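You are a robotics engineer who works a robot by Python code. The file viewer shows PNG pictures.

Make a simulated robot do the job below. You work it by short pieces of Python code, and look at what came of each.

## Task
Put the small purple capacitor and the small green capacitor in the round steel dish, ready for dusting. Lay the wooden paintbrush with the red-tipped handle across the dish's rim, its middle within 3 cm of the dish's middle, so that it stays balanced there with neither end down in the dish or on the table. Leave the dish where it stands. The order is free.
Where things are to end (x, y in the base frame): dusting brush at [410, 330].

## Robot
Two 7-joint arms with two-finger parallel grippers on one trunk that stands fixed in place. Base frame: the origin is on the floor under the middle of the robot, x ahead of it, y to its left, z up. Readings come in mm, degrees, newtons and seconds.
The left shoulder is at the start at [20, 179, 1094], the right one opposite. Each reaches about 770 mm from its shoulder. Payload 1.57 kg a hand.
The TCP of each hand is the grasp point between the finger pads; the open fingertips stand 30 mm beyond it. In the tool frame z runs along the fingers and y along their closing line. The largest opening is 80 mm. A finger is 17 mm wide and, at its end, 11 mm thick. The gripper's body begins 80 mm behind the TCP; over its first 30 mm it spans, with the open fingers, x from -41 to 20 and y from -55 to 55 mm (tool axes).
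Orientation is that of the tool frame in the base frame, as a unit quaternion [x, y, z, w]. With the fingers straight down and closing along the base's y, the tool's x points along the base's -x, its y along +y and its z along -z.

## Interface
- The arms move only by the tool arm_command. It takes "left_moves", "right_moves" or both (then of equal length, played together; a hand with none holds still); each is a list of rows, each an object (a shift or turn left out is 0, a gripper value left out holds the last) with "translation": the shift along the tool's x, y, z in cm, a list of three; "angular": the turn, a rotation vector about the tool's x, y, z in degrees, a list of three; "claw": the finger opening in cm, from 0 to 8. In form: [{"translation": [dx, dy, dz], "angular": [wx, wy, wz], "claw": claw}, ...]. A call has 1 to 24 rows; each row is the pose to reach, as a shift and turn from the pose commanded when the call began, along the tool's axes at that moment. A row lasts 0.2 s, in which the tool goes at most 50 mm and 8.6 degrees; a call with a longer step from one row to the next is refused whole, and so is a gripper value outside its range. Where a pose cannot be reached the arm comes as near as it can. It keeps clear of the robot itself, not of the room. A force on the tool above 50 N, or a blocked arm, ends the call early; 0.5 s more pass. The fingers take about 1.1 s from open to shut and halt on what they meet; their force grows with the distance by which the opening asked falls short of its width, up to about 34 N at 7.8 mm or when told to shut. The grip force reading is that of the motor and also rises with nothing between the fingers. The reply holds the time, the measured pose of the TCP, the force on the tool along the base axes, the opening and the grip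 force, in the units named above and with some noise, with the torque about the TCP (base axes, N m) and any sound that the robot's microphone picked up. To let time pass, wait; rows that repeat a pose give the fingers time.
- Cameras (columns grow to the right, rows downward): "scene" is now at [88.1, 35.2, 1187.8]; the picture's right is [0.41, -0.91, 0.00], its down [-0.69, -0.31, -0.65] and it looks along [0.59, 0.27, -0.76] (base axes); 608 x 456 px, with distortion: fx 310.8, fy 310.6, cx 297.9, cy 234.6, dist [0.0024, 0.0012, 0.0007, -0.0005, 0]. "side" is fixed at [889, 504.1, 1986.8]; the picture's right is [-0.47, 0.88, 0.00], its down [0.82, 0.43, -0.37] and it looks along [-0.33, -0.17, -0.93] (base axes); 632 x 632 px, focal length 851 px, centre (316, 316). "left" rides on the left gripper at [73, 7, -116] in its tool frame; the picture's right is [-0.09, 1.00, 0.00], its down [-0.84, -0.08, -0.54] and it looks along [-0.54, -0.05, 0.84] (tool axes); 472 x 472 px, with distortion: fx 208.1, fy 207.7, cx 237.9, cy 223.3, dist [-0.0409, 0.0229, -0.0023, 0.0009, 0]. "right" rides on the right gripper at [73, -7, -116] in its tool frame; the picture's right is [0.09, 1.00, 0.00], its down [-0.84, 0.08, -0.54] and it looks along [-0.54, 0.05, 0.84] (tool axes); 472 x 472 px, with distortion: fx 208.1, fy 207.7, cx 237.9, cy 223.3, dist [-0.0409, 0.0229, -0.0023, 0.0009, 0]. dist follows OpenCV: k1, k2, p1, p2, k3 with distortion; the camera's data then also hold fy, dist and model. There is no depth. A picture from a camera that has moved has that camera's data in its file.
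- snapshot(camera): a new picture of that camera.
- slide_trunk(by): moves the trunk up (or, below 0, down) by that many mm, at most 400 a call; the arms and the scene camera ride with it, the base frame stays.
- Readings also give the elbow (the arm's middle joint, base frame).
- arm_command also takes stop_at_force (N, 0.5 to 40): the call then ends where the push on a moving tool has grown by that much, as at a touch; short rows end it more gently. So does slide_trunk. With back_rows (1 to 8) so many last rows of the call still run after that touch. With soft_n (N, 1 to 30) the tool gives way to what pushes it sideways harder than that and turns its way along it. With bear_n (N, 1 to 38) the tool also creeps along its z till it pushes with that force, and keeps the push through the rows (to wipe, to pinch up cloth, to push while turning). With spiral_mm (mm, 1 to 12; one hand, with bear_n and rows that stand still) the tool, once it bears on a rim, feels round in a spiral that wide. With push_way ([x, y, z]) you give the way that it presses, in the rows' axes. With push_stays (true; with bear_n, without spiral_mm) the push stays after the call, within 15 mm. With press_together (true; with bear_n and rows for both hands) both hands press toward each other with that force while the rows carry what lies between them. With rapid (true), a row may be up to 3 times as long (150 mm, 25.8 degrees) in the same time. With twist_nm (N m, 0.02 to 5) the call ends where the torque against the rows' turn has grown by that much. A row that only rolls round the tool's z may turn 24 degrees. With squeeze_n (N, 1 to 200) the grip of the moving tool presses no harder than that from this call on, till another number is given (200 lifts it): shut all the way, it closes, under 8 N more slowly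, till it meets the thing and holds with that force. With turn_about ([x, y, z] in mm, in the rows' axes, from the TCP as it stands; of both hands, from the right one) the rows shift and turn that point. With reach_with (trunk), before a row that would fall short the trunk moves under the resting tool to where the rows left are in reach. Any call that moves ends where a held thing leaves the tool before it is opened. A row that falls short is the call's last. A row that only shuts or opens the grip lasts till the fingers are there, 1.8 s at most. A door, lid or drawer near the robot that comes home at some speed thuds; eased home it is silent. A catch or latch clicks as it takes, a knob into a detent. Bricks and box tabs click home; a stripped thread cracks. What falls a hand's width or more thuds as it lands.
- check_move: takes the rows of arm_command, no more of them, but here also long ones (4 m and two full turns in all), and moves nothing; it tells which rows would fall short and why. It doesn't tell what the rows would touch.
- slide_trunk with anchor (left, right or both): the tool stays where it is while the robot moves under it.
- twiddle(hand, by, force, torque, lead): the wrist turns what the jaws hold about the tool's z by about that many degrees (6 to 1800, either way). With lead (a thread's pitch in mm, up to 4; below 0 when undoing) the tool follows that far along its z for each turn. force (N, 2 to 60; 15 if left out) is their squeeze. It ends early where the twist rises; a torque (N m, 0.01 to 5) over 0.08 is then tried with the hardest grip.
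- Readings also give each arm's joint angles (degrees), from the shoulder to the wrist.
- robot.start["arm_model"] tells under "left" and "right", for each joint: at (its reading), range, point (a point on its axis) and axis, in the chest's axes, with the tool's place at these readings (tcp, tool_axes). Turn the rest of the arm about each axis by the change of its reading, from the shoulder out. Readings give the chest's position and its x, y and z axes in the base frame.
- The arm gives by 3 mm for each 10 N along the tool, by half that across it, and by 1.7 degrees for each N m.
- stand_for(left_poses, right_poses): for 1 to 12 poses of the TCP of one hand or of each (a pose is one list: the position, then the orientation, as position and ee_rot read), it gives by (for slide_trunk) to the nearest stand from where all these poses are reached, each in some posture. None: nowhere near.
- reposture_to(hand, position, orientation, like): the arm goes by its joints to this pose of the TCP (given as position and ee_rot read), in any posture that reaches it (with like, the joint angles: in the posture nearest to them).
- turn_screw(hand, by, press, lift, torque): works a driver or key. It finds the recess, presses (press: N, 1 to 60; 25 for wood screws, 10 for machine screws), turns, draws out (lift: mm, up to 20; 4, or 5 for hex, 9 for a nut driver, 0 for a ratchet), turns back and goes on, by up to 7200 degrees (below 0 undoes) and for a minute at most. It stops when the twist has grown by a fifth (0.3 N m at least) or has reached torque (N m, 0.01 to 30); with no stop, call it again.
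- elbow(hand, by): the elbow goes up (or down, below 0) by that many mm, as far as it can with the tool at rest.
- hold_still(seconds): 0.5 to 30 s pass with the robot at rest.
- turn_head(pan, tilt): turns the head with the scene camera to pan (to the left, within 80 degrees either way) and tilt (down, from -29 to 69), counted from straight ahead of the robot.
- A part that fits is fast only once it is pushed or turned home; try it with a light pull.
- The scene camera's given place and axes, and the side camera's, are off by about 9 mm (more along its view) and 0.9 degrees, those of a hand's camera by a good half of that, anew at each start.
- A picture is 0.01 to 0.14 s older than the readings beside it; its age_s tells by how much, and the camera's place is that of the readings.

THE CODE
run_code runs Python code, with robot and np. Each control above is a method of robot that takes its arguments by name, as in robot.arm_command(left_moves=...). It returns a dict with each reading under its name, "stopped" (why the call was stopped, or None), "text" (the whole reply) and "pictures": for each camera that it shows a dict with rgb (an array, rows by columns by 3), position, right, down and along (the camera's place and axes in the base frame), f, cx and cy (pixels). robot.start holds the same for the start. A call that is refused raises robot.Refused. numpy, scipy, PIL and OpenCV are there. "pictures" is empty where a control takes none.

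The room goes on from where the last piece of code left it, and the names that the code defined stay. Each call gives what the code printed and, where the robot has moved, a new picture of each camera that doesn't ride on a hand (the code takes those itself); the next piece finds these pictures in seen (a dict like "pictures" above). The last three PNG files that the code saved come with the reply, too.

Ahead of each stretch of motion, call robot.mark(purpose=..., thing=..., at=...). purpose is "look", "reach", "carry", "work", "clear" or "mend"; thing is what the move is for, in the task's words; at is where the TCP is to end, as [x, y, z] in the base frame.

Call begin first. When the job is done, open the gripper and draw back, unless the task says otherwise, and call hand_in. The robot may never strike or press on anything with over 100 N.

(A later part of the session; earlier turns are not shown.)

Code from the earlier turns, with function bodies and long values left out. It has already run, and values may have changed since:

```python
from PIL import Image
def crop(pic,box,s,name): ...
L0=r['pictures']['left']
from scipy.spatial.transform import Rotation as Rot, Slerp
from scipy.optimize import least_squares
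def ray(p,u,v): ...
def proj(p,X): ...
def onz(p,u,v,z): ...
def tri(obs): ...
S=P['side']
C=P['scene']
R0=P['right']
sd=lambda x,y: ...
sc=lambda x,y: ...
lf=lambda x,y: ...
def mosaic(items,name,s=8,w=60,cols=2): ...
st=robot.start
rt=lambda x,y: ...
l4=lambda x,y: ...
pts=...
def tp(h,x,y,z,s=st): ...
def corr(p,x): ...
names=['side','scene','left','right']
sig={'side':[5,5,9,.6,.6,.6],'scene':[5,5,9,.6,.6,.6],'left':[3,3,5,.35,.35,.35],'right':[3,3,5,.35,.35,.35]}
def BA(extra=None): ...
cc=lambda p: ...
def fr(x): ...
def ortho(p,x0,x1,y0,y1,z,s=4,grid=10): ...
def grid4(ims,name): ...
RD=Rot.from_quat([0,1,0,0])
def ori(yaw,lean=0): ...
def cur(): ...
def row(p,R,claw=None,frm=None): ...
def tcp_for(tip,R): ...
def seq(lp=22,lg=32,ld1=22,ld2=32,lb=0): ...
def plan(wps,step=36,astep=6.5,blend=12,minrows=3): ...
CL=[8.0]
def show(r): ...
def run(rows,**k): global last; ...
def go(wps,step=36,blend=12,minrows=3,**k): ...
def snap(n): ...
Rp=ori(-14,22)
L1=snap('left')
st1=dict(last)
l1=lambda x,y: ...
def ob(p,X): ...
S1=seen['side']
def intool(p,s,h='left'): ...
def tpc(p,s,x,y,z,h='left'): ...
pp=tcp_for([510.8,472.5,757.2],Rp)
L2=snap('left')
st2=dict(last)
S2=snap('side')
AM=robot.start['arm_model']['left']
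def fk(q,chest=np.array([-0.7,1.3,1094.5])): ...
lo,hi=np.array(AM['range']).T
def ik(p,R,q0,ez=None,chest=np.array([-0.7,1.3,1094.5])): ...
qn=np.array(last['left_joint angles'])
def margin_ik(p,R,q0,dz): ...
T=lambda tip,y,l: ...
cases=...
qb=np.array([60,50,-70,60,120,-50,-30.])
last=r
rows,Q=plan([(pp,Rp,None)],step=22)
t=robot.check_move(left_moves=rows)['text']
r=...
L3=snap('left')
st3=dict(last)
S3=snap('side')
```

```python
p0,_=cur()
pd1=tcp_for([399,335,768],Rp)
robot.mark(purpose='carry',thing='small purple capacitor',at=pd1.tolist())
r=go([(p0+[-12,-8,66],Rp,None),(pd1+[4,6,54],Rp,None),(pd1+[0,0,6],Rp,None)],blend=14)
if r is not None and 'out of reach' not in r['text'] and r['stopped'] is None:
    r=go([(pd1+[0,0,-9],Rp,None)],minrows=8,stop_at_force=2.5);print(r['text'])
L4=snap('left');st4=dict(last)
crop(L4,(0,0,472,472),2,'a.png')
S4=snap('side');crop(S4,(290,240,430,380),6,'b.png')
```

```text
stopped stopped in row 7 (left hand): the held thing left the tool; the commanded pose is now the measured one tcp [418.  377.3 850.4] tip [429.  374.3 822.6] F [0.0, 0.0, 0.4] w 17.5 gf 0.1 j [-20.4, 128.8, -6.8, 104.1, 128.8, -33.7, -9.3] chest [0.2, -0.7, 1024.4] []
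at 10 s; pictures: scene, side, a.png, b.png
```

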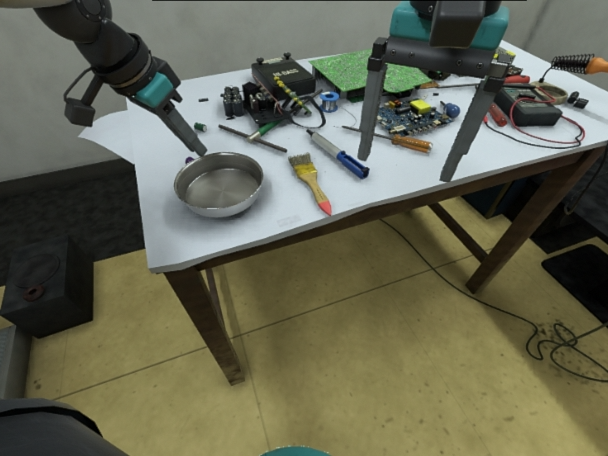

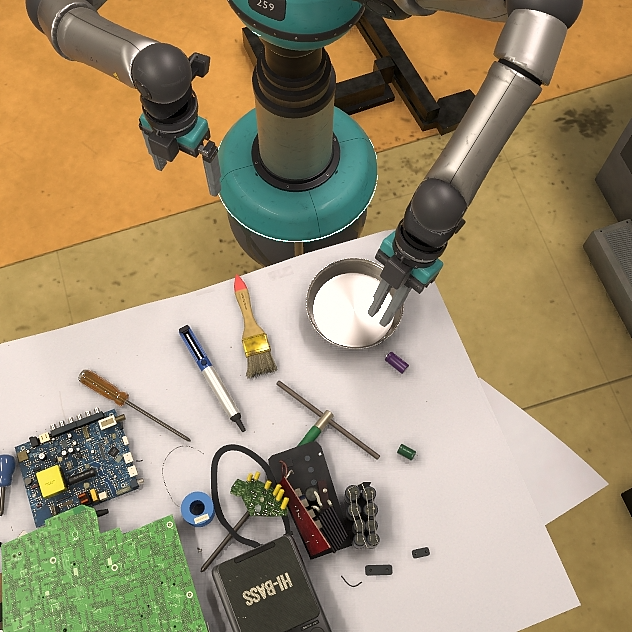

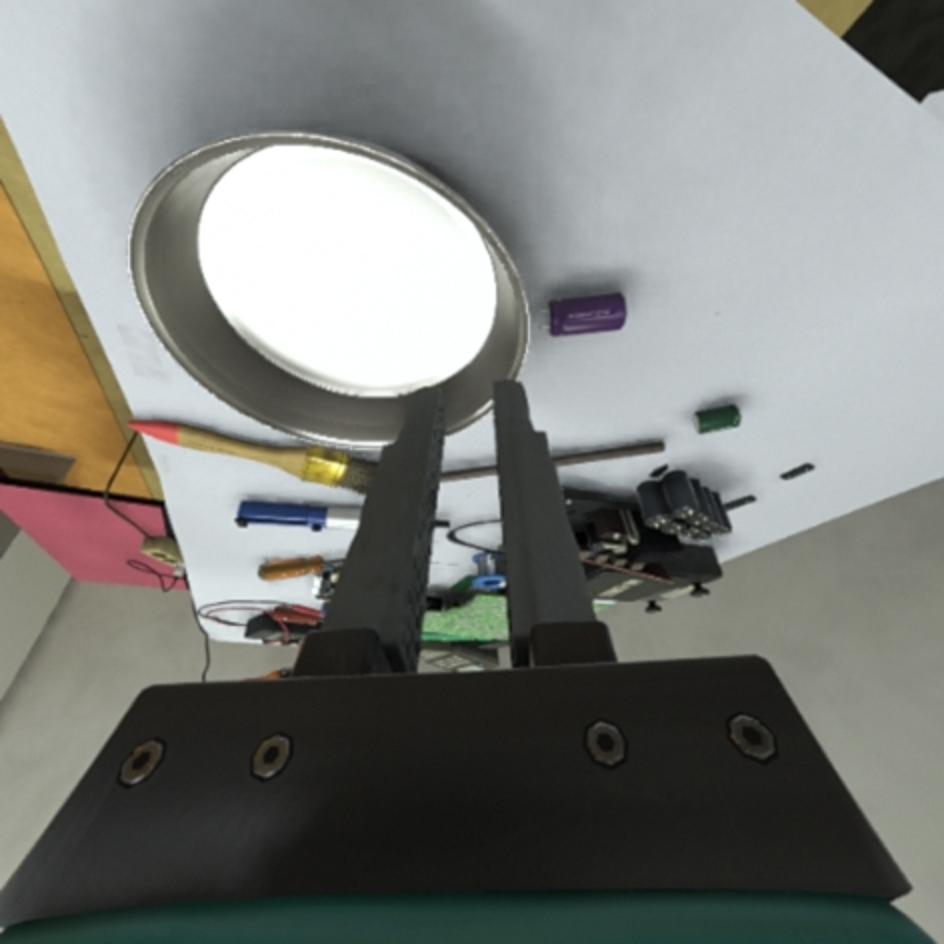

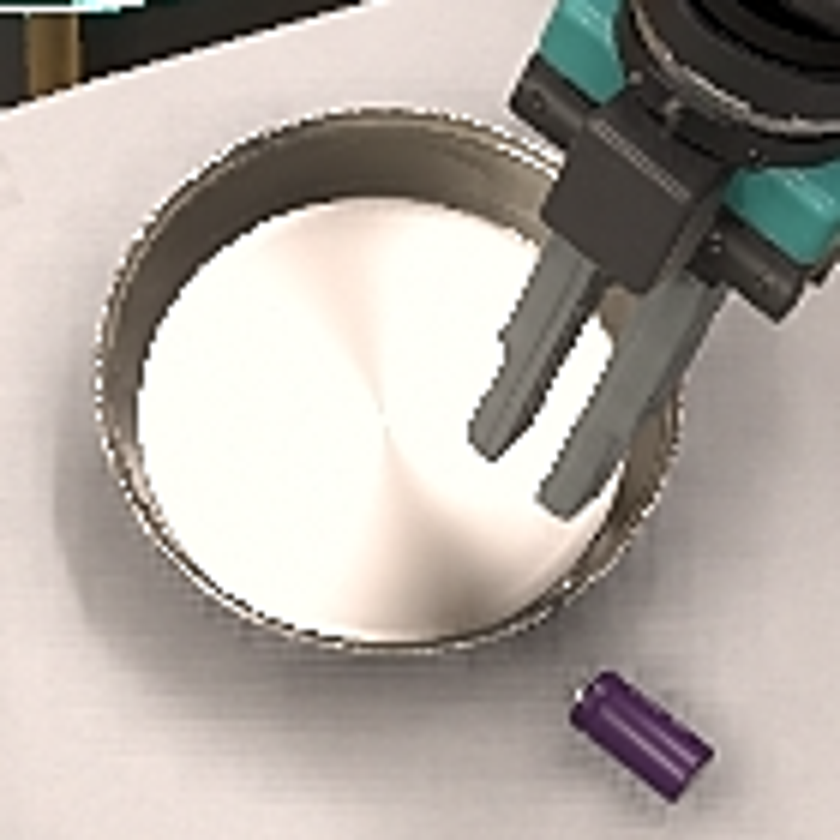

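```python
C4=snap('scene');R4=snap('right')
z4=lambda p:(lambda x,y:(p,120+(x+.5)/4-.5,100+(y+.5)/4-.5))
l2=z4(L2);l3=z4(L3);lf4=lambda x,y:(L4,(x+.5)/2-.5,(y+.5)/2-.5)
s6=lambda p,x,y,o=(360,340):(o[0]+(x+.5)/6-.5,o[1]+(y+.5)/6-.5)
pts['purple']+= [l2(462,361)]
pts['speck']=[(S,426,401),l1(489,304),l2(508,237),l3(514,245),lf4(717,313)]
pts['rodB']+=[l2(538,560),l3(541,597),lf4(664,445)]
pts['blk']+=[l2(907,609),lf4(797,471)]
pts['green']+=[lf4(718,418.5)]
pts['redtip']+=[lf4(129,424)]
pts['pumptip']+=[l3(96,762),lf4(448,523)]
pts['purple2']=[(S4,*s6(S4,642,736,(290,240))),lf4(587,314)]
print(proj(cc(C4),[tp('left',x,y,30,st4) for y in(-8.7,8.7) for x in (8.5,-8.5)]))
print(proj(cc(R4),[tp('left',x,y,30,st4) for y in(-8.7,8.7) for x in (8.5,-8.5)]))
print(proj(cc(S4),[tp('left',x,y,30,st4) for y in(-8.7,8.7) for x in (8.5,-8.5)]))
for p,s_ in((L2,st2),(L3,st3),(L4,st4)):print(intool(p,s_)[0])
u,v=proj(cc(R4),tp('left',0,0,30,st4))[0]
mosaic([(C4,196,150),(R4,int(u)-10,int(v)+10),(S4,385,340),(C4,215,120)],'a.png')
crop(R4,(0,0,472,472),2,'b.png')
```

```text
[[198.6 155.3]
 [205.  147.8]
 [192.  151.6]
 [198.4 144.2]]
[[472.6 209.2]
 [466.1 221.2]
 [482.5 212.9]
 [475.8 224.7]]
[[377.  310.2]
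 [370.4 316. ]
 [386.  317.6]
 [379.5 323.4]]
[  71.6    7.6 -117.3]
[  71.9    6.4 -117. ]
[  74.3    6.9 -115. ]
at 10 s; pictures: a.png, b.png
```

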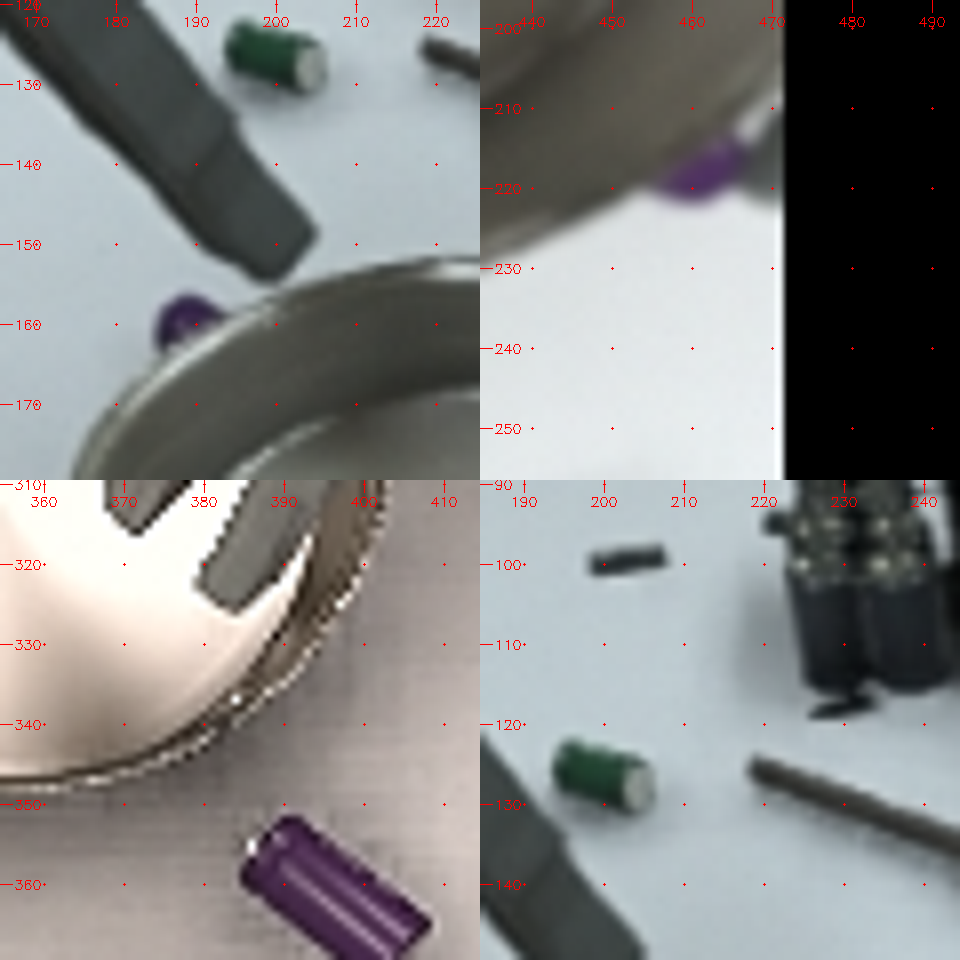

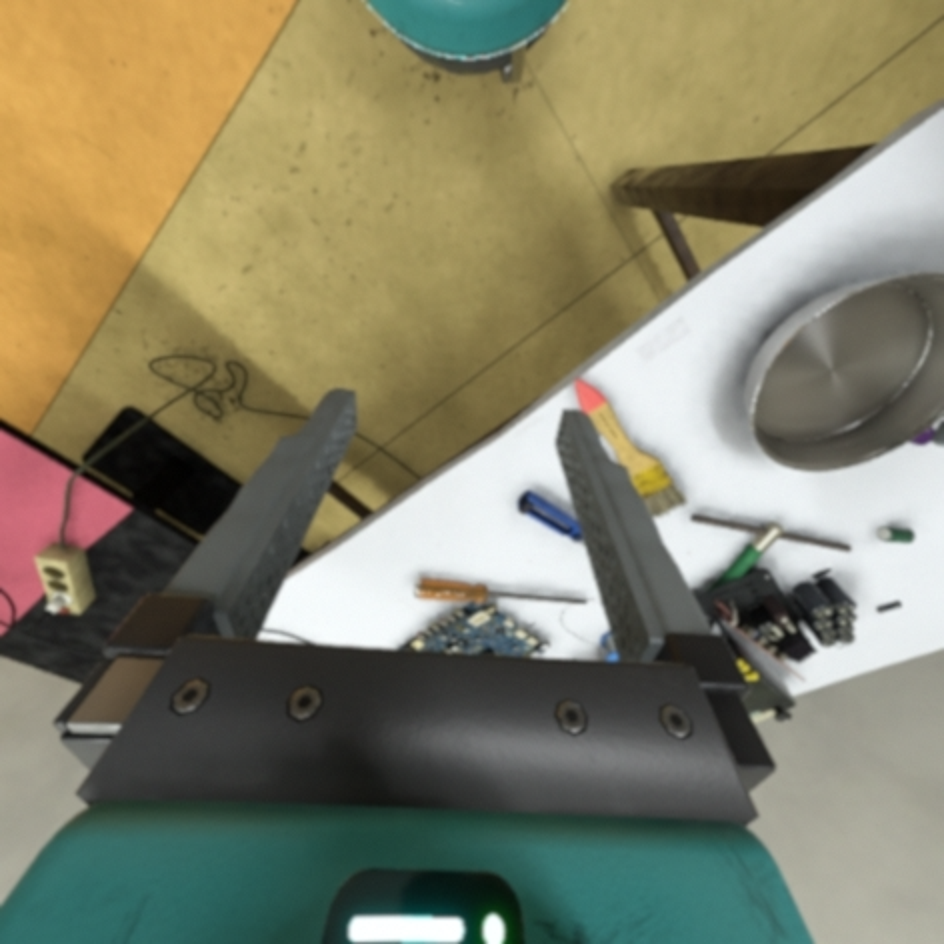

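```python
r4=lambda x,y:(R4,(x+.5)/2-.5,(y+.5)/2-.5)
pts['green']+=[(C4,199.8,126.7),r4(896,534)]
pts['blk']+=[(C4,203,99.5),r4(889,607)]
pts['rodB']+=[(C4,218.6,125.5),r4(849,548)]
pts['rodA']+=[r4(693,517)];pts['dishfloor']+=[r4(833,374)];pts['redtip']+=[r4(577,379)];pts['sdtip']+=[r4(586,601)]
pts['purple']+=[l3(453,388)]
for p,n in ((L0,'l0'),(L1,'l1'),(L2,'l2'),(L3,'l3'),(L4,'l4'),(R0,'r0'),(R4,'r4'),(C,'c0'),(C4,'c4')):p['id']=n
def hp(p,s,h='left'):
    R=Rot.from_quat(s[h+'_ee_rot']);return (tpc(p,s,0,0,0,h),R)
HP={'l0':hp(L0,st),'l1':hp(L1,st1),'l2':hp(L2,st2),'l3':hp(L3,st3),'l4':hp(L4,st4),'r0':hp(R0,st,'right'),'r4':hp(R4,st4,'right'),'c0':(C['position'],None),'c4':(C4['position'],None)}
KN=[(L0,'l0',(8.5,-40,30),177.5,196.5,1),(L0,'l0',(-8.5,-40,30),182.5,215.5,1),(L0,'l0',(8.5,40,30),289.7,186.3,1),(L0,'l0',(-8.5,40,30),288.7,206.5,1),
(L1,'l1',(8.5,-27.5,30),194,195.3,1),(L1,'l1',(-8.5,-27.5,30),198.3,214,1),(L1,'l1',(8.5,27.5,30),272.3,187.8,1),
(R0,'r0',(8.5,-40,30),177.3,195,1),(R0,'r0',(-8.5,-40,30),178,214.5,1),(R0,'r0',(8.5,40,30),281.2,204.3,1),(R0,'r0',(-8.5,40,30),277.3,222,1),
(S,'l0',(-8.5,-40,30),416.8,201.3,.7),(S,'l0',(-8.5,40,30),470.5,226,.7),(S,'r0',(-8.5,-40,30),152.8,143.5,.7),(S,'r0',(8.5,-40,30),159,134.8,.7),(S,'r0',(-8.5,40,30),204,167.5,.7),
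(C,'l0',(-8.5,40,30),90.7,159.3,1),(C,'l0',(8.5,40,30),82,165.3,1.5),(C,'r0',(8.5,-40,30),439.3,179.5,1.5),(C,'r0',(8.5,40,30),366,159,2),
(S1,'l1',(-8.5,-27.5,30),403.7,380.6,.7),(S1,'l1',(-8.5,27.5,30),434.2,406,.7),
(S2,'l2',(-8.5,-27.5,30),*s6(S2,233,290),.7),(S2,'l2',(-8.5,27.5,30),*s6(S2,417,443),.7),
(S3,'l3',(-8.5,-17.2,30),*s6(S3,218,379),.7),(S3,'l3',(-8.5,17.2,30),*s6(S3,338,478),.7),
(S4,'l4',(-8.5,-8.7,30),371.6,316.5,.7),(S4,'l4',(-8.5,8.7,30),378.8,323,.7),
(C4,'l4',(-8.5,-13,30),205.5,149,1.5)]
def fproj(p,pos,A,X):
    c=A.T@(X-pos);x,y=c[0]/c[2],c[1]/c[2];d=p.get('dist',np.zeros(5));r2=x*x+y*y;k=1+d[0]*r2+d[1]*r2*r2
    return np.array([p['f']*(x*k+2*d[2]*x*y+d[3]*(r2+2*x*x))+p['cx'],p.get('fy',p['f'])*(y*k+d[2]*(r2+2*y*y)+2*d[3]*x*y)+p['cy']])
def BA2(sp=1.2,sa=.25):
    keys=list(pts);ids=list(HP);n0=24+6*len(ids)+2
    x0=np.concatenate([np.zeros(n0)]+[tri(pts[k])[0] for k in keys])
    pics={id(o[0]):o[0] for o in KN};pics.update({id(o[0]):o[0] for k in keys for o in pts[k]})
    def cams(x):
        cx={n:x[6*i:6*i+6] for i,n in enumerate(names)};px={n:x[24+6*i:30+6*i] for i,n in enumerate(ids)}
        PR={n:Rot.from_rotvec(np.radians(v[3:])).as_matrix() for n,v in px.items()};cm={}
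        for i,p in pics.items():
            q=corr(p,cx[p['name']]);pos=q['position'];A=np.stack([q['right'],q['down'],q['along']],1)
            if 'id' in p:
                n=p['id'];o=HP[n][0];pos=o+px[n][:3]+PR[n]@(pos-o);A=PR[n]@A
            cm[i]=(pos,A)
        return cx,px,PR,cm
    def f(x):
        cx,px,PR,cm=cams(x);r=[];dy,dz=x[n0-2:n0]
        for n in names:r+=list(cx[n]/sig[n])
        for n in ids:r+=list(px[n]/([sp]*3+[sa]*3))
        r+=[dy/.7,dz/.7]
        for p,n,t,u,v,s in KN:
            t=np.array(t,float)+[0,np.sign(t[1])*dy,dz]
            X=HP[n][0]+px[n][:3]+PR[n]@HP[n][1].apply(t);r+=list((fproj(p,*cm[id(p)],X)-[u,v])/s)
        for j,k in enumerate(keys):
            for p,u,v in pts[k]:r+=list((fproj(p,*cm[id(p)],x[n0+3*j:n0+3+3*j])-[u,v])/.6)
        return np.array(r)
    s=least_squares(f,x0,loss='soft_l1');cx,px,PR,cm=cams(s.x)
    X={k:s.x[n0+3*j:n0+3+3*j] for j,k in enumerate(keys)}
    cov=np.sqrt(np.diag(np.linalg.inv(s.jac.T@s.jac)))
    for n in names:print(n,np.round(cx[n],2).tolist())
    for n in ids:print(n,np.round(px[n],2).tolist())
    print('finger',s.x[n0-2:n0])
    for j,k in enumerate(keys):print(k,X[k],cov[n0+3*j:n0+3+3*j])
    print('rms',np.sqrt(np.mean(s.fun[n0:]**2)),np.abs(s.fun[n0:]).max())
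    return cx,X,px
CX,XX,PX=BA2()
print('purple in tool at grip',HP['l3'][1].inv().apply(XX['purple']-HP['l3'][0]-PX['l3'][:3]))
a=[ortho(cc(p),430,500,380,450,XX['purple2'][2],7) for p in (S4,L4)]
Image.fromarray(np.hstack(a)).save('a.png')
```

```text
side [0.02, -1.89, 4.65, 0.0, 0.42, -0.0]
scene [2.62, -5.6, -8.06, 0.04, -0.38, 0.03]
left [2.81, -2.11, 8.39, -0.41, -0.1, 0.36]
right [6.8, -5.91, -3.67, -0.02, 0.17, -0.18]
l0 [0.59, -0.24, 0.44, 0.02, -0.19, -0.06]
l1 [0.08, 0.44, -1.31, 0.03, 0.02, 0.03]
l2 [-0.18, -0.57, -0.48, -0.03, 0.07, -0.05]
l3 [-0.56, 0.52, -0.13, 0.0, 0.04, -0.11]
l4 [0.2, 0.04, 0.92, 0.0, -0.13, -0.02]
r0 [-0.23, 0.1, 0.16, 0.04, -0.08, 0.07]
r4 [0.07, -0.14, -0.04, -0.06, 0.01, 0.04]
c0 [0.05, -0.01, 0.19, 0.03, 0.04, -0.0]
c4 [0.09, -0.07, 0.03, 0.01, -0.03, 0.03]
finger [ 0.8 -0.2]
purple [508.8 473.5 759. ] [0.9 0.8 1.2]
green [574.2 497.3 758.1] [1.1 1.  1.4]
dishfloor [411.8 329.3 762. ] [0.9 0.9 1.3]
redtip [441.4 136.2 753.7] [1.  0.9 1.5]
rodA [569.  280.4 759.3] [1.  0.9 1.5]
rodB [599.7 465.  755.2] [1.  0.9 1.3]
blk [692.8 576.4 751.5] [1.3 1.2 1.6]
corner [233.4 344.3 747.2] [1.1 1.  2. ]
pumptip [657.7 271.4 757.5] [1.2 1.1 1.7]
sdtip [706.5 209.4 757. ] [1.3 1.2 1.8]
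speck [489.1 490.6 749.7] [1.  0.8 1.4]
purple2 [457.4 425.6 759.2] [1.  0.9 1.6]
rms 0.4815141733067747 2.2578689894379522
purple in tool at grip [ 4.3  0.2 28.1]
at 10 s; pictures: a.png
```

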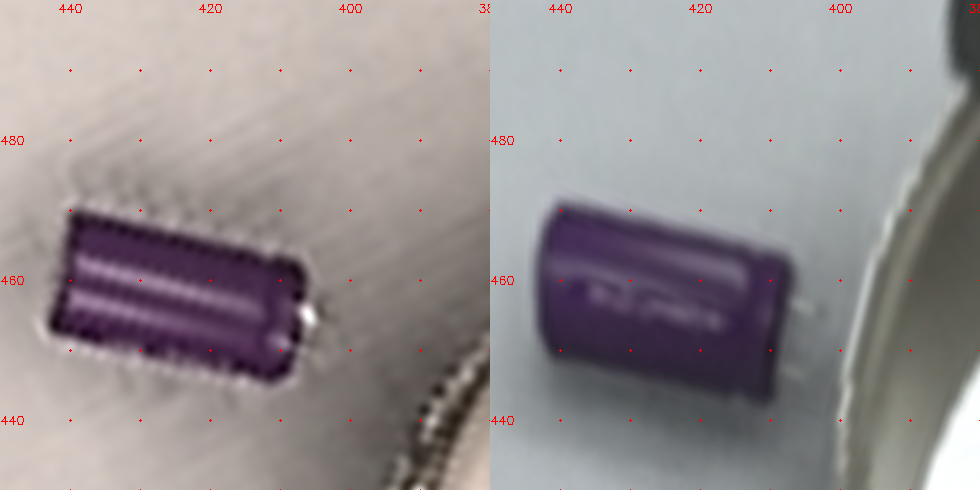

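```python
qn=np.array(last['left_joint angles']);ch=np.array([0,0,1024.4])
R2=ori(77.5,0)
def simpath(qa,qb_):
    for t in np.linspace(0,1,11):
        p,R,c=fk(qa+(qb_-qa)*t,ch);print(round(t,1),'tip',p+R.apply([0,0,30]),'cam',p+R.apply([95,7,-116]),'elbow',c[3],'z',np.round(R.apply([0,0,1]),2).tolist())
pre=tcp_for([457.4,425.5,825],R2)
print('A',margin_ik(pre,R2,qn,-70),margin_ik(tcp_for([457.4,425.5,751],R2),R2,qn,-70))
qB=margin_ik(pre,R2,qb,-70);print('B',qB,margin_ik(tcp_for([457.4,425.5,751],R2),R2,qb,-70))
simpath(qn,qB[0])
qB2=ik(pre,R2,qB[0],985,ch)[0];print(qB2);simpath(qn,qB2)
```

```text
A (array([-52.7, 132. ,  25.9,  64.7, 128. , -72.8,  74.3]), 0.0, 13.3) (array([-59.9, 136.1,  16.7,  64.9, 137.5, -59.6,  70.4]), 0.0, 6.1)
B (array([ 109.2,   58.6, -114. ,   64.7,  102.1,  -87.5,   81.3]), 0.0, 27.5) (array([  95.4,   59.5, -106.7,   64.9,   97.7,  -80.3,   81.9]), 0.0, 34.7)
0.0 tip [429.1 375.  823. ] cam [292.1 417.5 922. ] elbow [ 109.   408.2 1183.2] z [0.37, -0.1, -0.93]
0.1 tip [405.7 442.8 834.1] cam [260.3 451.  929.9] elbow [  65.7  431.2 1165.8] z [0.4, -0.06, -0.92]
0.2 tip [378.8 485.  823.7] cam [236.  467.6 922.2] elbow [  34.2  449.2 1136. ] z [0.4, -0.07, -0.91]
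0.3 tip [359.1 501.5 798.2] cam [225.6 469.8 905.7] elbow [  18.1  462.  1099.4] z [0.39, -0.12, -0.91]
0.4 tip [352.1 496.2 767.1] cam [231.2 460.7 887.6] elbow [  18.4  469.3 1062. ] z [0.35, -0.19, -0.92]
0.5 tip [357.9 475.8 740.2] cam [251.6 443.3 874.4] elbow [  34.   471.4 1030. ] z [0.3, -0.27, -0.91]
0.6 tip [373.2 449.2 724. ] cam [283.  420.5 870.4] elbow [  61.7  468.3 1008.5] z [0.23, -0.32, -0.92]
0.7 tip [394.  424.9 722.4] cam [320.9 395.  877.9] elbow [  96.6  460.6 1001.2] z [0.15, -0.33, -0.93]
0.8 tip [416.9 410.3 737.4] cam [360.6 369.6 897.2] elbow [ 133.   448.7 1009.7] z [0.08, -0.28, -0.96]
0.9 tip [439.5 409.9 770.7] cam [398.2 347.8 928.3] elbow [ 165.2  433.  1033.6] z [0.02, -0.17, -0.99]
1.0 tip [458.1 424.2 824.9] cam [430.7 333.  970.9] elbow [ 188.   414.2 1070.5] z [0.0, -0.0, -1.0]
[  71.7   55.2  -47.2   64.7   67.7 -109.6   79.1]
0.0 tip [429.1 375.  823. ] cam [292.1 417.5 922. ] elbow [ 109.   408.2 1183.2] z [0.37, -0.1, -0.93]
0.1 tip [418.7 425.5 839.2] cam [274.7 443.3 935.9] elbow [  75.9  430.4 1163.5] z [0.39, -0.06, -0.92]
0.2 tip [404.2 465.8 842.3] cam [259.8 460.8 939.7] elbow [  51.2  448.  1135.6] z [0.39, -0.04, -0.92]
0.3 tip [390.7 494.  834.2] cam [251.5 469.6 936.1] elbow [  37.1  460.7 1102.2] z [0.38, -0.04, -0.93]
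0.4 tip [382.3 509.4 818.6] cam [252.7 470.2 928.5] elbow [  34.7  468.3 1066.8] z [0.35, -0.05, -0.94]
0.5 tip [381.1 512.5 800.6] cam [264.6 463.1 920.5] elbow [  43.8  470.7 1032.9] z [0.31, -0.07, -0.95]
0.6 tip [387.7 505.3 785.2] cam [286.9 448.9 915.7] elbow [  63.7  467.8 1004. ] z [0.25, -0.09, -0.96]
0.7 tip [401.  490.2 776.9] cam [317.6 428.3 917. ] elbow [ 92.2 459.7 983. ] z [0.19, -0.11, -0.98]
0.8 tip [418.9 470.2 779.5] cam [354.  401.7 926.1] elbow [126.6 446.6 972.2] z [0.12, -0.1, -0.99]
0.9 tip [438.7 447.9 795.1] cam [392.7 370.  944.1] elbow [163.7 428.8 972.7] z [0.06, -0.07, -1.0]
1.0 tip [457.4 425.5 825. ] cam [430.  334.3 971. ] elbow [199.9 406.5 985. ] z [0.0, 0.0, -1.0]
at 10 s; pictures: none, as the robot has not moved
```

```python
CL[0]=1.75
pg=tcp_for([457.4,425.3,751.8],R2)
wps=[(tcp_for([455,421,806],ori(68,2)),ori(68,2),4.0),(pg+[0,0,30],R2,4.0),(pg+[0,0,10],R2,4.0)]
rows,Q=plan(wps,step=38,astep=7.8,blend=8)
print(len(rows));print(Q)
t=robot.check_move(left_moves=rows+[row(pg,R2),row(pg+[0,0,60],R2),row(tcp_for([398,340,812],R2),R2),row(tcp_for([398,340,760],R2),R2)])['text'];print(t)
if 'every row' in t:
    robot.mark(purpose='mend',thing='small purple capacitor',at=pg.tolist())
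    r=run(rows)
    L5=snap('left');st5=dict(last);S5=snap('side')
    crop(L5,(120,100,360,340),4,'a.png');crop(S5,(340,300,460,420),6,'b.png')
```

```text
15
[[419.3 378.8 849.9  -0.6   0.6  -2.8   1.8]
 [421.9 381.8 848.9  -1.9   1.7  -8.5   2. ]
 [425.1 385.6 847.6  -3.4   3.2 -15.7   2.2]
 [428.3 389.4 846.3  -5.    4.6 -22.8   2.4]
 [431.6 393.1 845.1  -6.5   6.1 -29.9   2.6]
 [434.8 396.9 843.8  -8.1   7.5 -37.    2.8]
 [438.  400.7 842.5  -9.6   8.9 -44.1   3. ]
 [441.3 404.4 841.2 -11.2  10.4 -51.2   3.2]
 [444.5 408.2 840.  -12.8  11.8 -58.4   3.4]
 [447.7 412.  838.7 -14.3  13.3 -65.5   3.6]
 [450.9 415.7 837.4 -15.9  14.7 -72.6   3.8]
 [454.1 419.5 835.5 -17.4  16.1 -79.7   4. ]
 [456.4 423.5 820.  -17.9  16.8 -87.1   4. ]
 [457.4 425.2 803.5 -18.   16.9 -90.3   4. ]
 [457.4 425.3 791.8 -18.1  17.  -90.4   4. ]]
every row is in reach
stopped None tcp [458.8 427.3 791. ] tip [458.8 427.3 761. ] F [-0.6, -0.3, -0.2] w 39.3 gf 0.1 j [-59.1, 134.3, 19.6, 64.9, 134.2, -62.1, 71.7] chest [0.3, -0.7, 1024.3] []
at 14 s; pictures: scene, side, a.png, b.png
```

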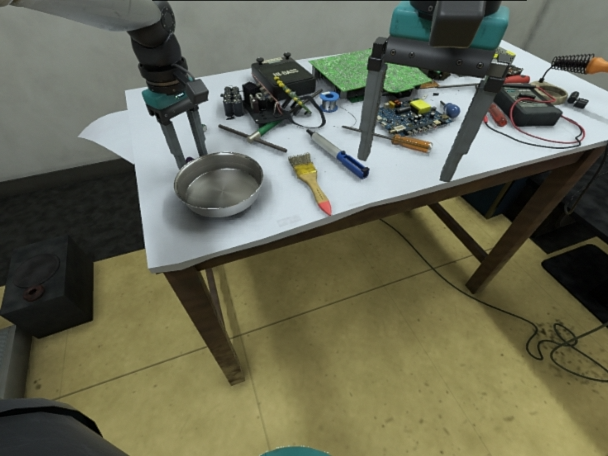

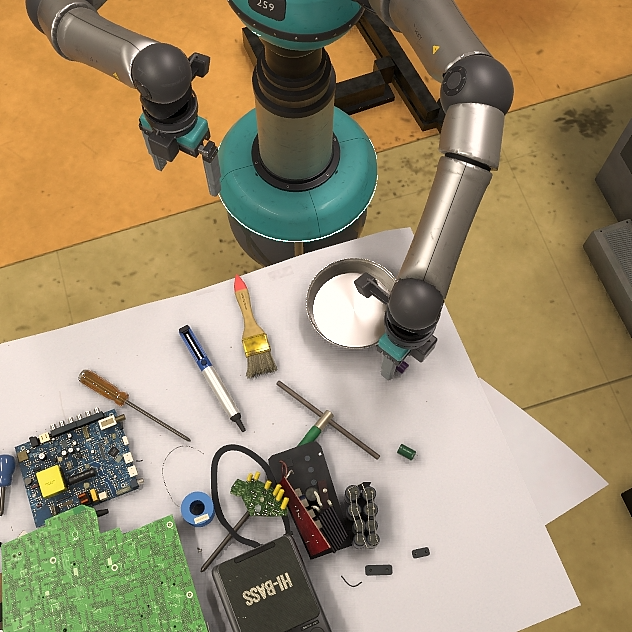

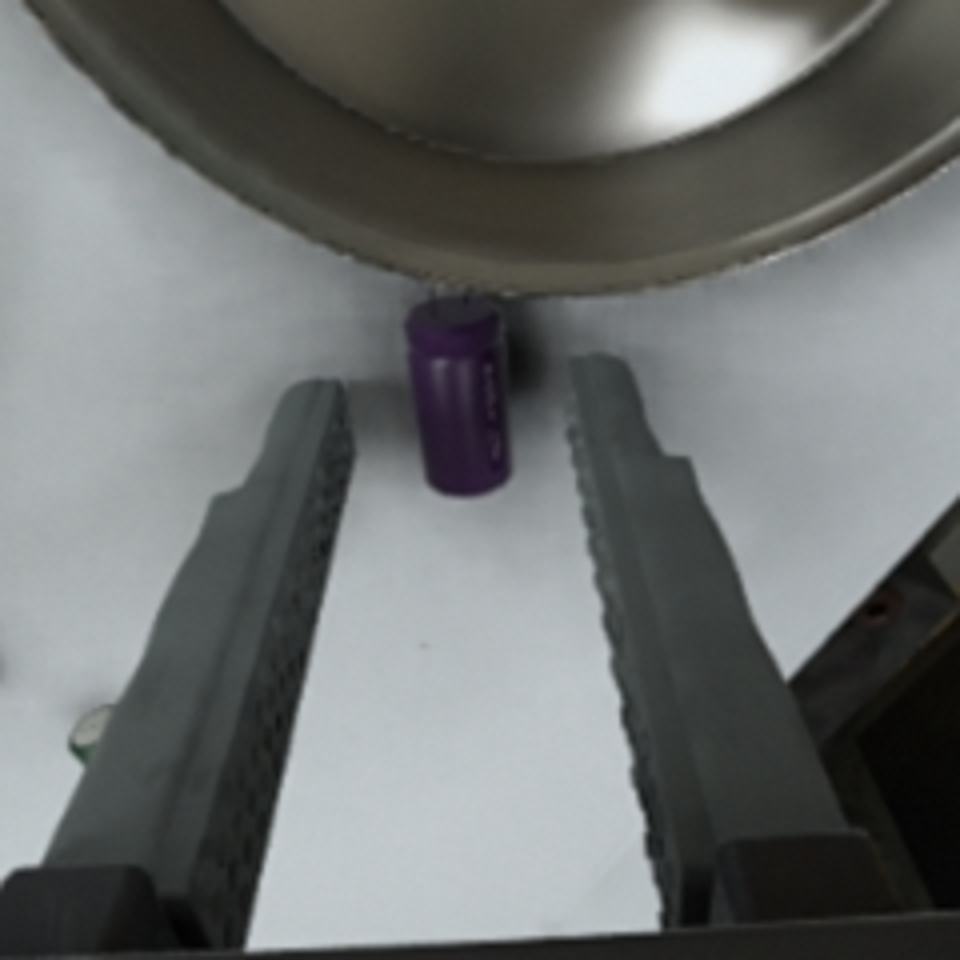

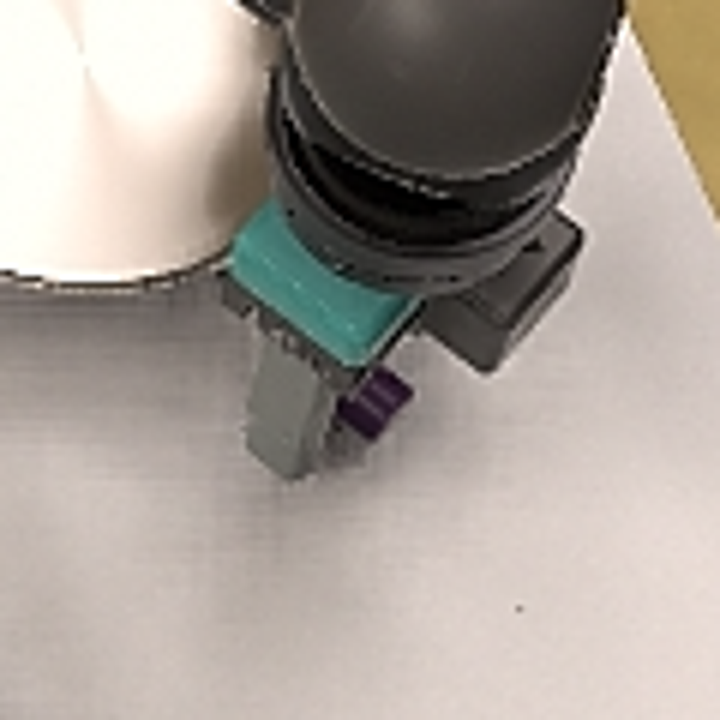

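```python
def down_rows(tgt,R,n):
    p0,_=cur();return [row(p0+(np.array(tgt)-p0)*[min(1,2*(i+1)/n),min(1,2*(i+1)/n),(i+1)/n],R) for i in range(n)]
_,Rc=cur()
pg=tcp_for([458.4,425.8,750.5],Rc)
robot.mark(purpose='mend',thing='small purple capacitor',at=pg.tolist())
rows=down_rows(pg,Rc,4)
r=run(rows,stop_at_force=2.5)
p,_=cur()
if r['stopped']: p=p+[0,0,1.2]
r=run([row(p,cur()[1],0)],squeeze_n=20)
L6=snap('left');st6=dict(last)
crop(L6,(120,100,360,340),4,'a.png')
print(intool(L5,st5)[0],intool(L6,st6)[0])
```

```text
stopped None tcp [457.2 425.3 780.7] tip [457.3 425.3 750.7] F [0.7, 0.0, -0.2] w 39.3 gf 0.0 j [-60.4, 134.3, 19.8, 65.2, 134.0, -60.7, 71.9] chest [0.2, -0.7, 1024.3] []
stopped None tcp [457.2 425.3 780.6] tip [457.3 425.3 750.6] F [0.5, -0.8, 0.0] w 17.5 gf 17.9 j [-60.4, 134.3, 19.8, 65.2, 134.0, -60.7, 71.9] chest [0.2, -0.7, 1024.3] []
[  72.7    6.8 -117. ] [  72.4    5.3 -116.6]
at 16 s; pictures: scene, side, a.png
```

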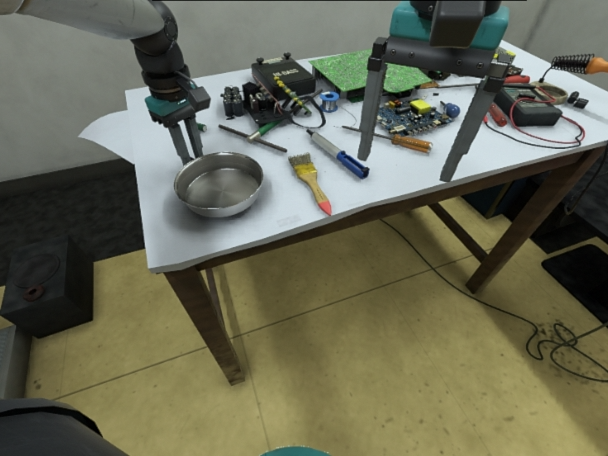

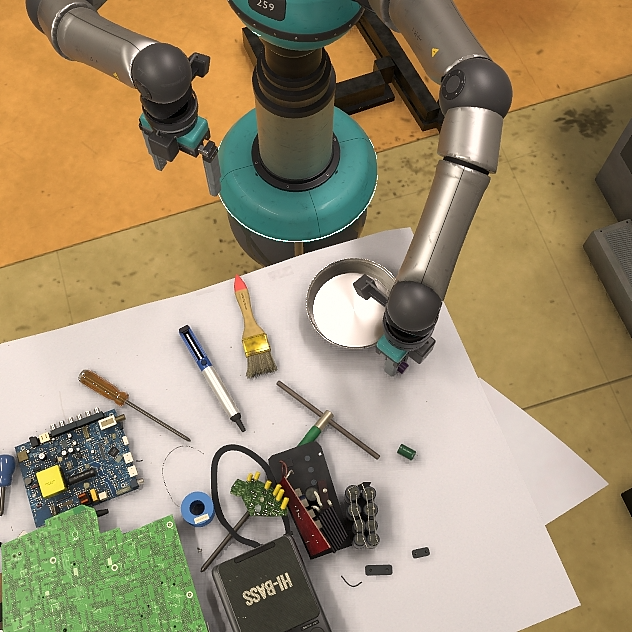

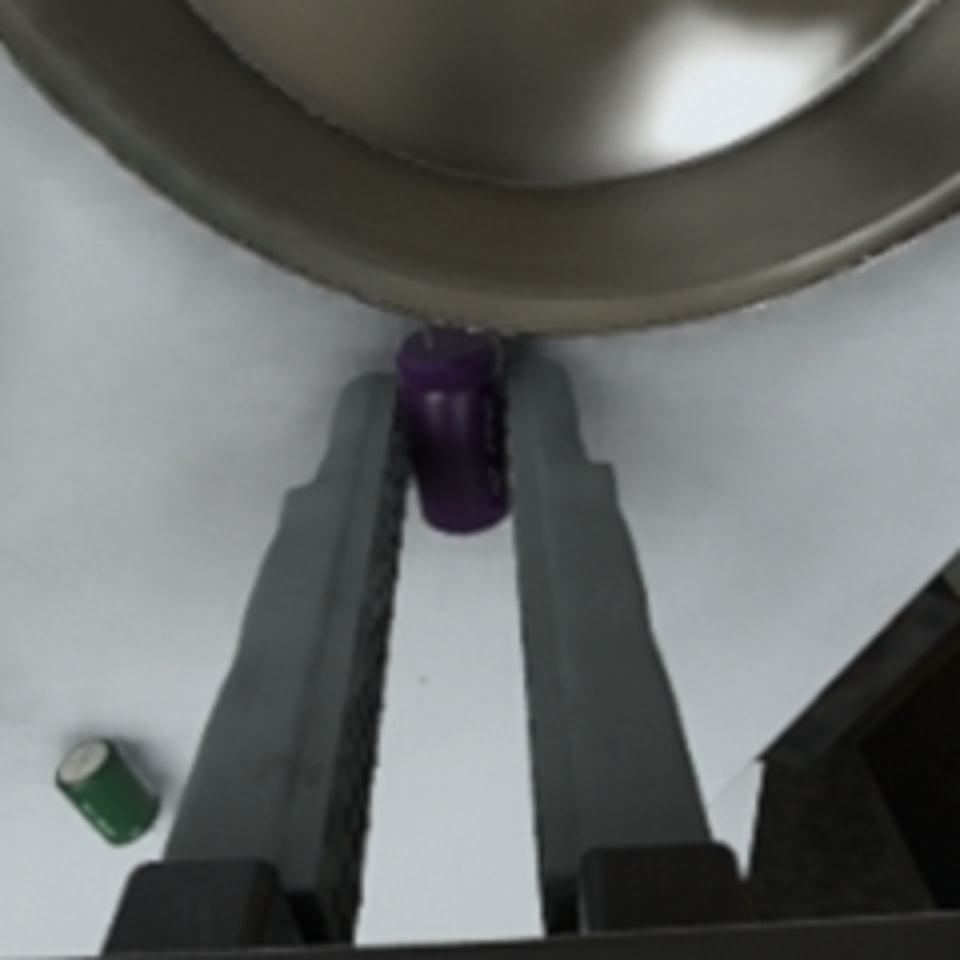

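```python
p0,Rc=cur()
pd1=tcp_for([390,338,762.5],Rc)
robot.mark(purpose='carry',thing='small purple capacitor',at=pd1.tolist())
r=go([(p0+[0,0,64],Rc,None),(pd1+[3,4,50],Rc,None),(pd1+[0,0,6],Rc,None)],blend=12,step=30)
if r is not None and 'out of reach' not in r['text'] and r['stopped'] is None:
    r=run(down_rows(pd1+[0,0,-10],Rc,7),stop_at_force=2.5);print(r['text'])
L7=snap('left');st7=dict(last)
crop(L7,(0,0,472,472),2,'a.png')
```

```text
stopped None tcp [387.4 337.3 798.9] tip [387.5 337.3 768.9] F [0.0, 0.9, -0.7] w 17.5 gf 17.9 j [-40.2, 132.3, 11.6, 100.8, 120.9, -52.7, 97.5] chest [0.2, -0.7, 1024.5] []
stopped stopped in row 4 (left hand): the force on the tool changed by as much as was asked; the commanded pose now lies on the row's line, as far along as the tool got tcp [390.1 338.2 793.5] tip [390.2 338.2 763.5] F [0.2, -0.5, 0.6] w 17.5 gf 17.7 j [-41.3, 132.4, 12.0, 99.9, 120.9, -52.4, 97.2] chest [0.2, -0.7, 1024.5] []
time_s: 19.8
left_position: [390.1, 338.2, 793.5]
left_ee_rot: [-0.627, 0.779, -0.001, 0.001]
left_force: [0.2, -0.5, 0.6]
left_ft_torque: [0.01, -0.05, 0.01]
left_grip_width: 17.5
left_grasp_force: 17.7
left_joint angles: [-41.3, 132.4, 12.0, 99.9, 120.9, -52.4, 97.2]
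left_elbow: [174.0, 390.5, 1157.1]
right_position: [399.3, 44.2, 941.1]
right_ee_rot: [0.0, 1.0, 0.0, 0.0]
right_force: [0.4, -0.8, -0.6]
right_ft_torque: [-0.03, 0.01, 0.02]
right_grip_width: 79.7
right_grasp_force: 0.2
right_joint angles: [94.1, 7.7, -70.0, 82.8, 91.7, -110.9, 76.1]
right_elbow: [309.7, -193.9, 1054.2]
left joints allow a turn about the tool's z of: [270.0, -90.0]
trunk travel left (down, up): [-78.0, 492.0]
chest position: [0.2, -0.7, 1024.5]
chest axes: [[1.0, 0.0, 0.0], [0.0, 1.0, 0.0], [0.0, 0.0, 1.0]]
head pan, tilt: [24.3, 49.6]
stopped in row 4 (left hand): the force on the tool changed by as much as was asked; the commanded pose now lies on the row's line, as far along as the tool got
at 20 s; pictures: scene, side, a.png
```

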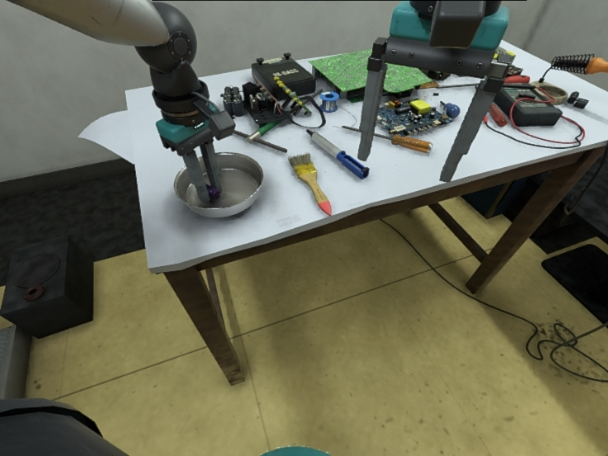

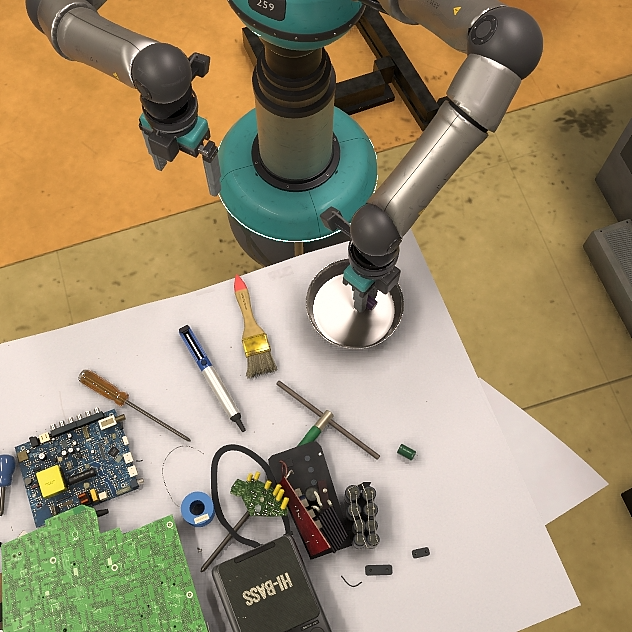

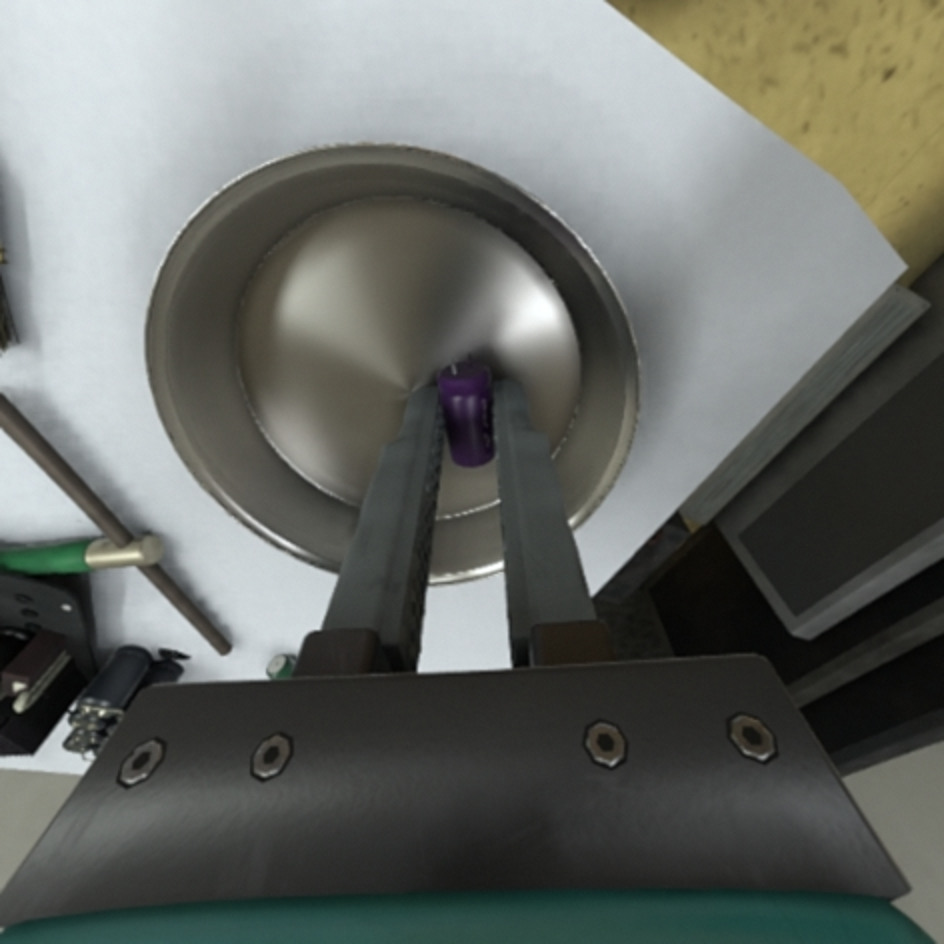

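```python
qn=np.array(last['left_joint angles'])
def ori3(yaw,lean,tau): return Rot.from_euler('z',yaw,degrees=True)*Rot.from_euler('x',-tau,degrees=True)*Rot.from_euler('y',-lean,degrees=True)*RD
for a in [(70,30,0),(72,30,2),(76,30,3),(80,30,5),(78,28,5),(80,28,6),(84,30,7),(90,30,10)]:
    R=ori3(*a);tip=np.array([574.2,497.3,755.5])+3*np.array([np.cos(np.radians(a[0])),np.sin(np.radians(a[0])),0])
    print(a,np.round(R.apply([0,0,1]),2).tolist(),margin_ik(tcp_for(tip,R),R,np.array([80,45,-90,45,100,-60,70.]),-70))
Image.fromarray(ortho(cc(S),500,680,400,560,755,5)).save('a.png')
```

```text
(70, 30, 0) [0.17, 0.47, -0.87] (array([ 84.2,  34.4, -94.1,  26.3,  66.4, -69.6,  68.8]), 0.0, 24.3)
(72, 30, 2) [0.18, 0.47, -0.87] (array([ 84.3,  36.2, -94.1,  29.8,  66. , -69.5,  73. ]), 0.0, 27.8)
(76, 30, 3) [0.16, 0.47, -0.86] (array([ 84.2,  33.6, -94.2,  25.1,  66.5, -69.7,  75.1]), 0.0, 23.1)
(80, 30, 5) [0.16, 0.48, -0.86] (array([ 84.1,  33.3, -94.3,  24.6,  66.3, -69.8,  79.6]), 0.0, 22.6)
(78, 28, 5) [0.17, 0.44, -0.88] (array([ 84.5,  33.9, -94. ,  24. ,  68.9, -69.2,  75.6]), 0.0, 22.0)
(80, 28, 6) [0.17, 0.45, -0.88] (array([ 84.4,  34.1, -94. ,  24.5,  68.6, -69.3,  78.2]), 0.0, 22.5)
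(84, 30, 7) [0.16, 0.49, -0.86] (array([ 84.1,  32.9, -94.4,  24.3,  65.9, -70. ,  84.3]), 0.0, 22.3)
(90, 30, 10) [0.15, 0.5, -0.85] (array([ 83.9,  32.3, -94.6,  23.9,  65.1, -70.2,  91.4]), 0.0, 21.9)
at 20 s; pictures: a.png
```

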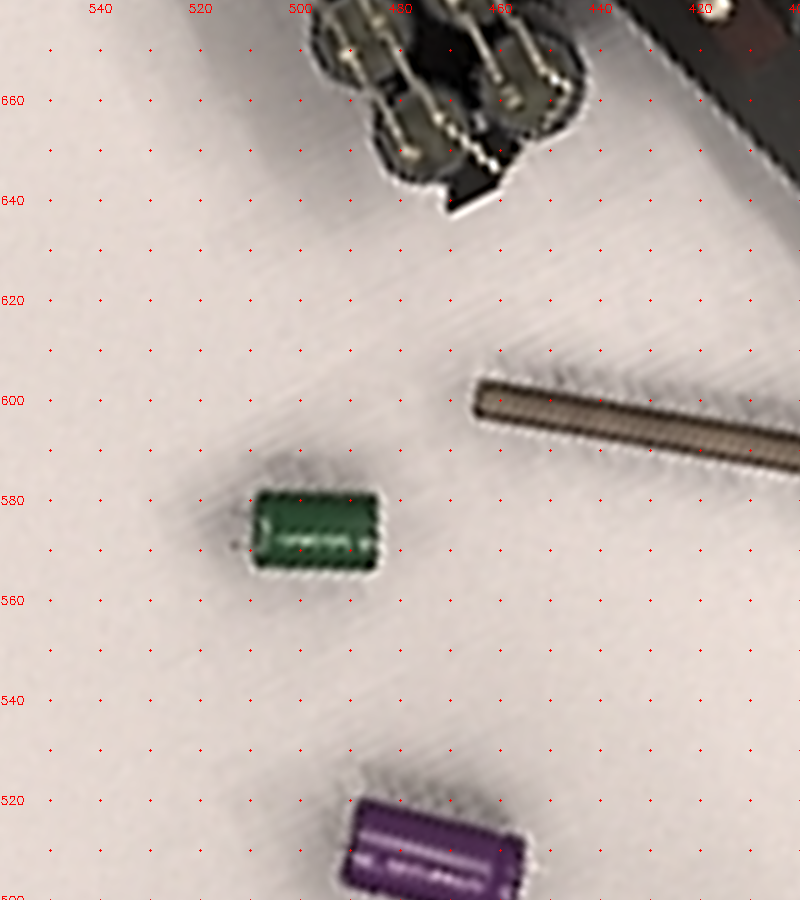

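```python
Rg=ori3(78,30,4.5)
tipg=np.array([574.6,499.8,755.8]);pgr=tcp_for(tipg,Rg)
pre=pgr-Rg.apply([0,0,30])+[0,0,50]
print('pre tip',pre+Rg.apply([0,0,30]))
_,Rc=cur()
def minz(qa,qb_):
    o=[]
    for t in np.linspace(0,1,21):
        p,R,c=fk(qa+(qb_-qa)*t,ch);o.append(np.r_[p+R.apply([0,0,30]),p+R.apply([95,7,-116])])
    o=np.array(o);return o[o[:,2].argmin()],o[:,1].max(),o[:,0].max()
for zl in (830,860):
    qa=ik(tcp_for([390,338,zl],Rc),Rc,qn,None,ch)[0];print('start',qa)
    for ez in (1060,1020,980,950):
        qe=ik(pre,Rg,np.array([80,45,-80,45,70,-60,70.]),ez,ch)[0]
        print(zl,ez,qe,minz(qa,qe))
```

```text
pre tip [569.5 485.6 831.7]
start [-31.5 132.4  12.4  99.7 124.7 -62.   95.3]
830 1060 [ 101.6   38.6 -118.4   41.4   82.5  -73.9   84.4] (array([401.3, 477.2, 636.6, 403.3, 398. , 791.9]), np.float64(553.3852191719338), np.float64(569.4873591468494))
830 1020 [ 87.7  40.3 -79.   41.4  53.1 -84.8  79.9] (array([414. , 546. , 691.2, 403.1, 440.4, 829.5]), np.float64(591.5160415059963), np.float64(569.4874462548022))
830 980 [ 74.7  33.8 -36.8  41.4  19.3 -92.6  69.3] (array([450.2, 587.6, 738.8, 425. , 457.3, 851.9]), np.float64(635.093847281246), np.float64(569.4870371921567))
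830 950 [ 69.6  19.5   7.1  43.  -22.5 -92.5  53.1] (array([475.6, 620.3, 774.7, 446.1, 472.4, 862.2]), np.float64(695.8639275285), np.float64(568.8545531699418))
start [-28.  132.9  13.1  98.4 126.7 -66.6  94.1]
860 1060 [ 101.6   38.6 -118.4   41.4   82.5  -73.9   84.4] (array([403.2, 477.1, 645.1, 405.5, 399.8, 801.3]), np.float64(551.2068929888397), np.float64(569.4873591468498))
860 1020 [ 87.7  40.3 -79.   41.4  53.1 -84.8  79.9] (array([414.1, 545.4, 698.7, 403.8, 441.8, 838.5]), np.float64(589.7607103576953), np.float64(569.487446254802))
860 980 [ 74.7  33.8 -36.8  41.4  19.3 -92.6  69.3] (array([449.1, 586.5, 743.9, 424.8, 457.9, 859. ]), np.float64(633.3006479722928), np.float64(569.4870371921567))
860 950 [ 69.6  19.5   7.1  43.  -22.5 -92.5  53.1] (array([475.1, 618.3, 777.2, 445.8, 471.9, 867.3]), np.float64(693.5759261686572), np.float64(568.8545531699414))
at 20 s; pictures: none, as the robot has not moved
```

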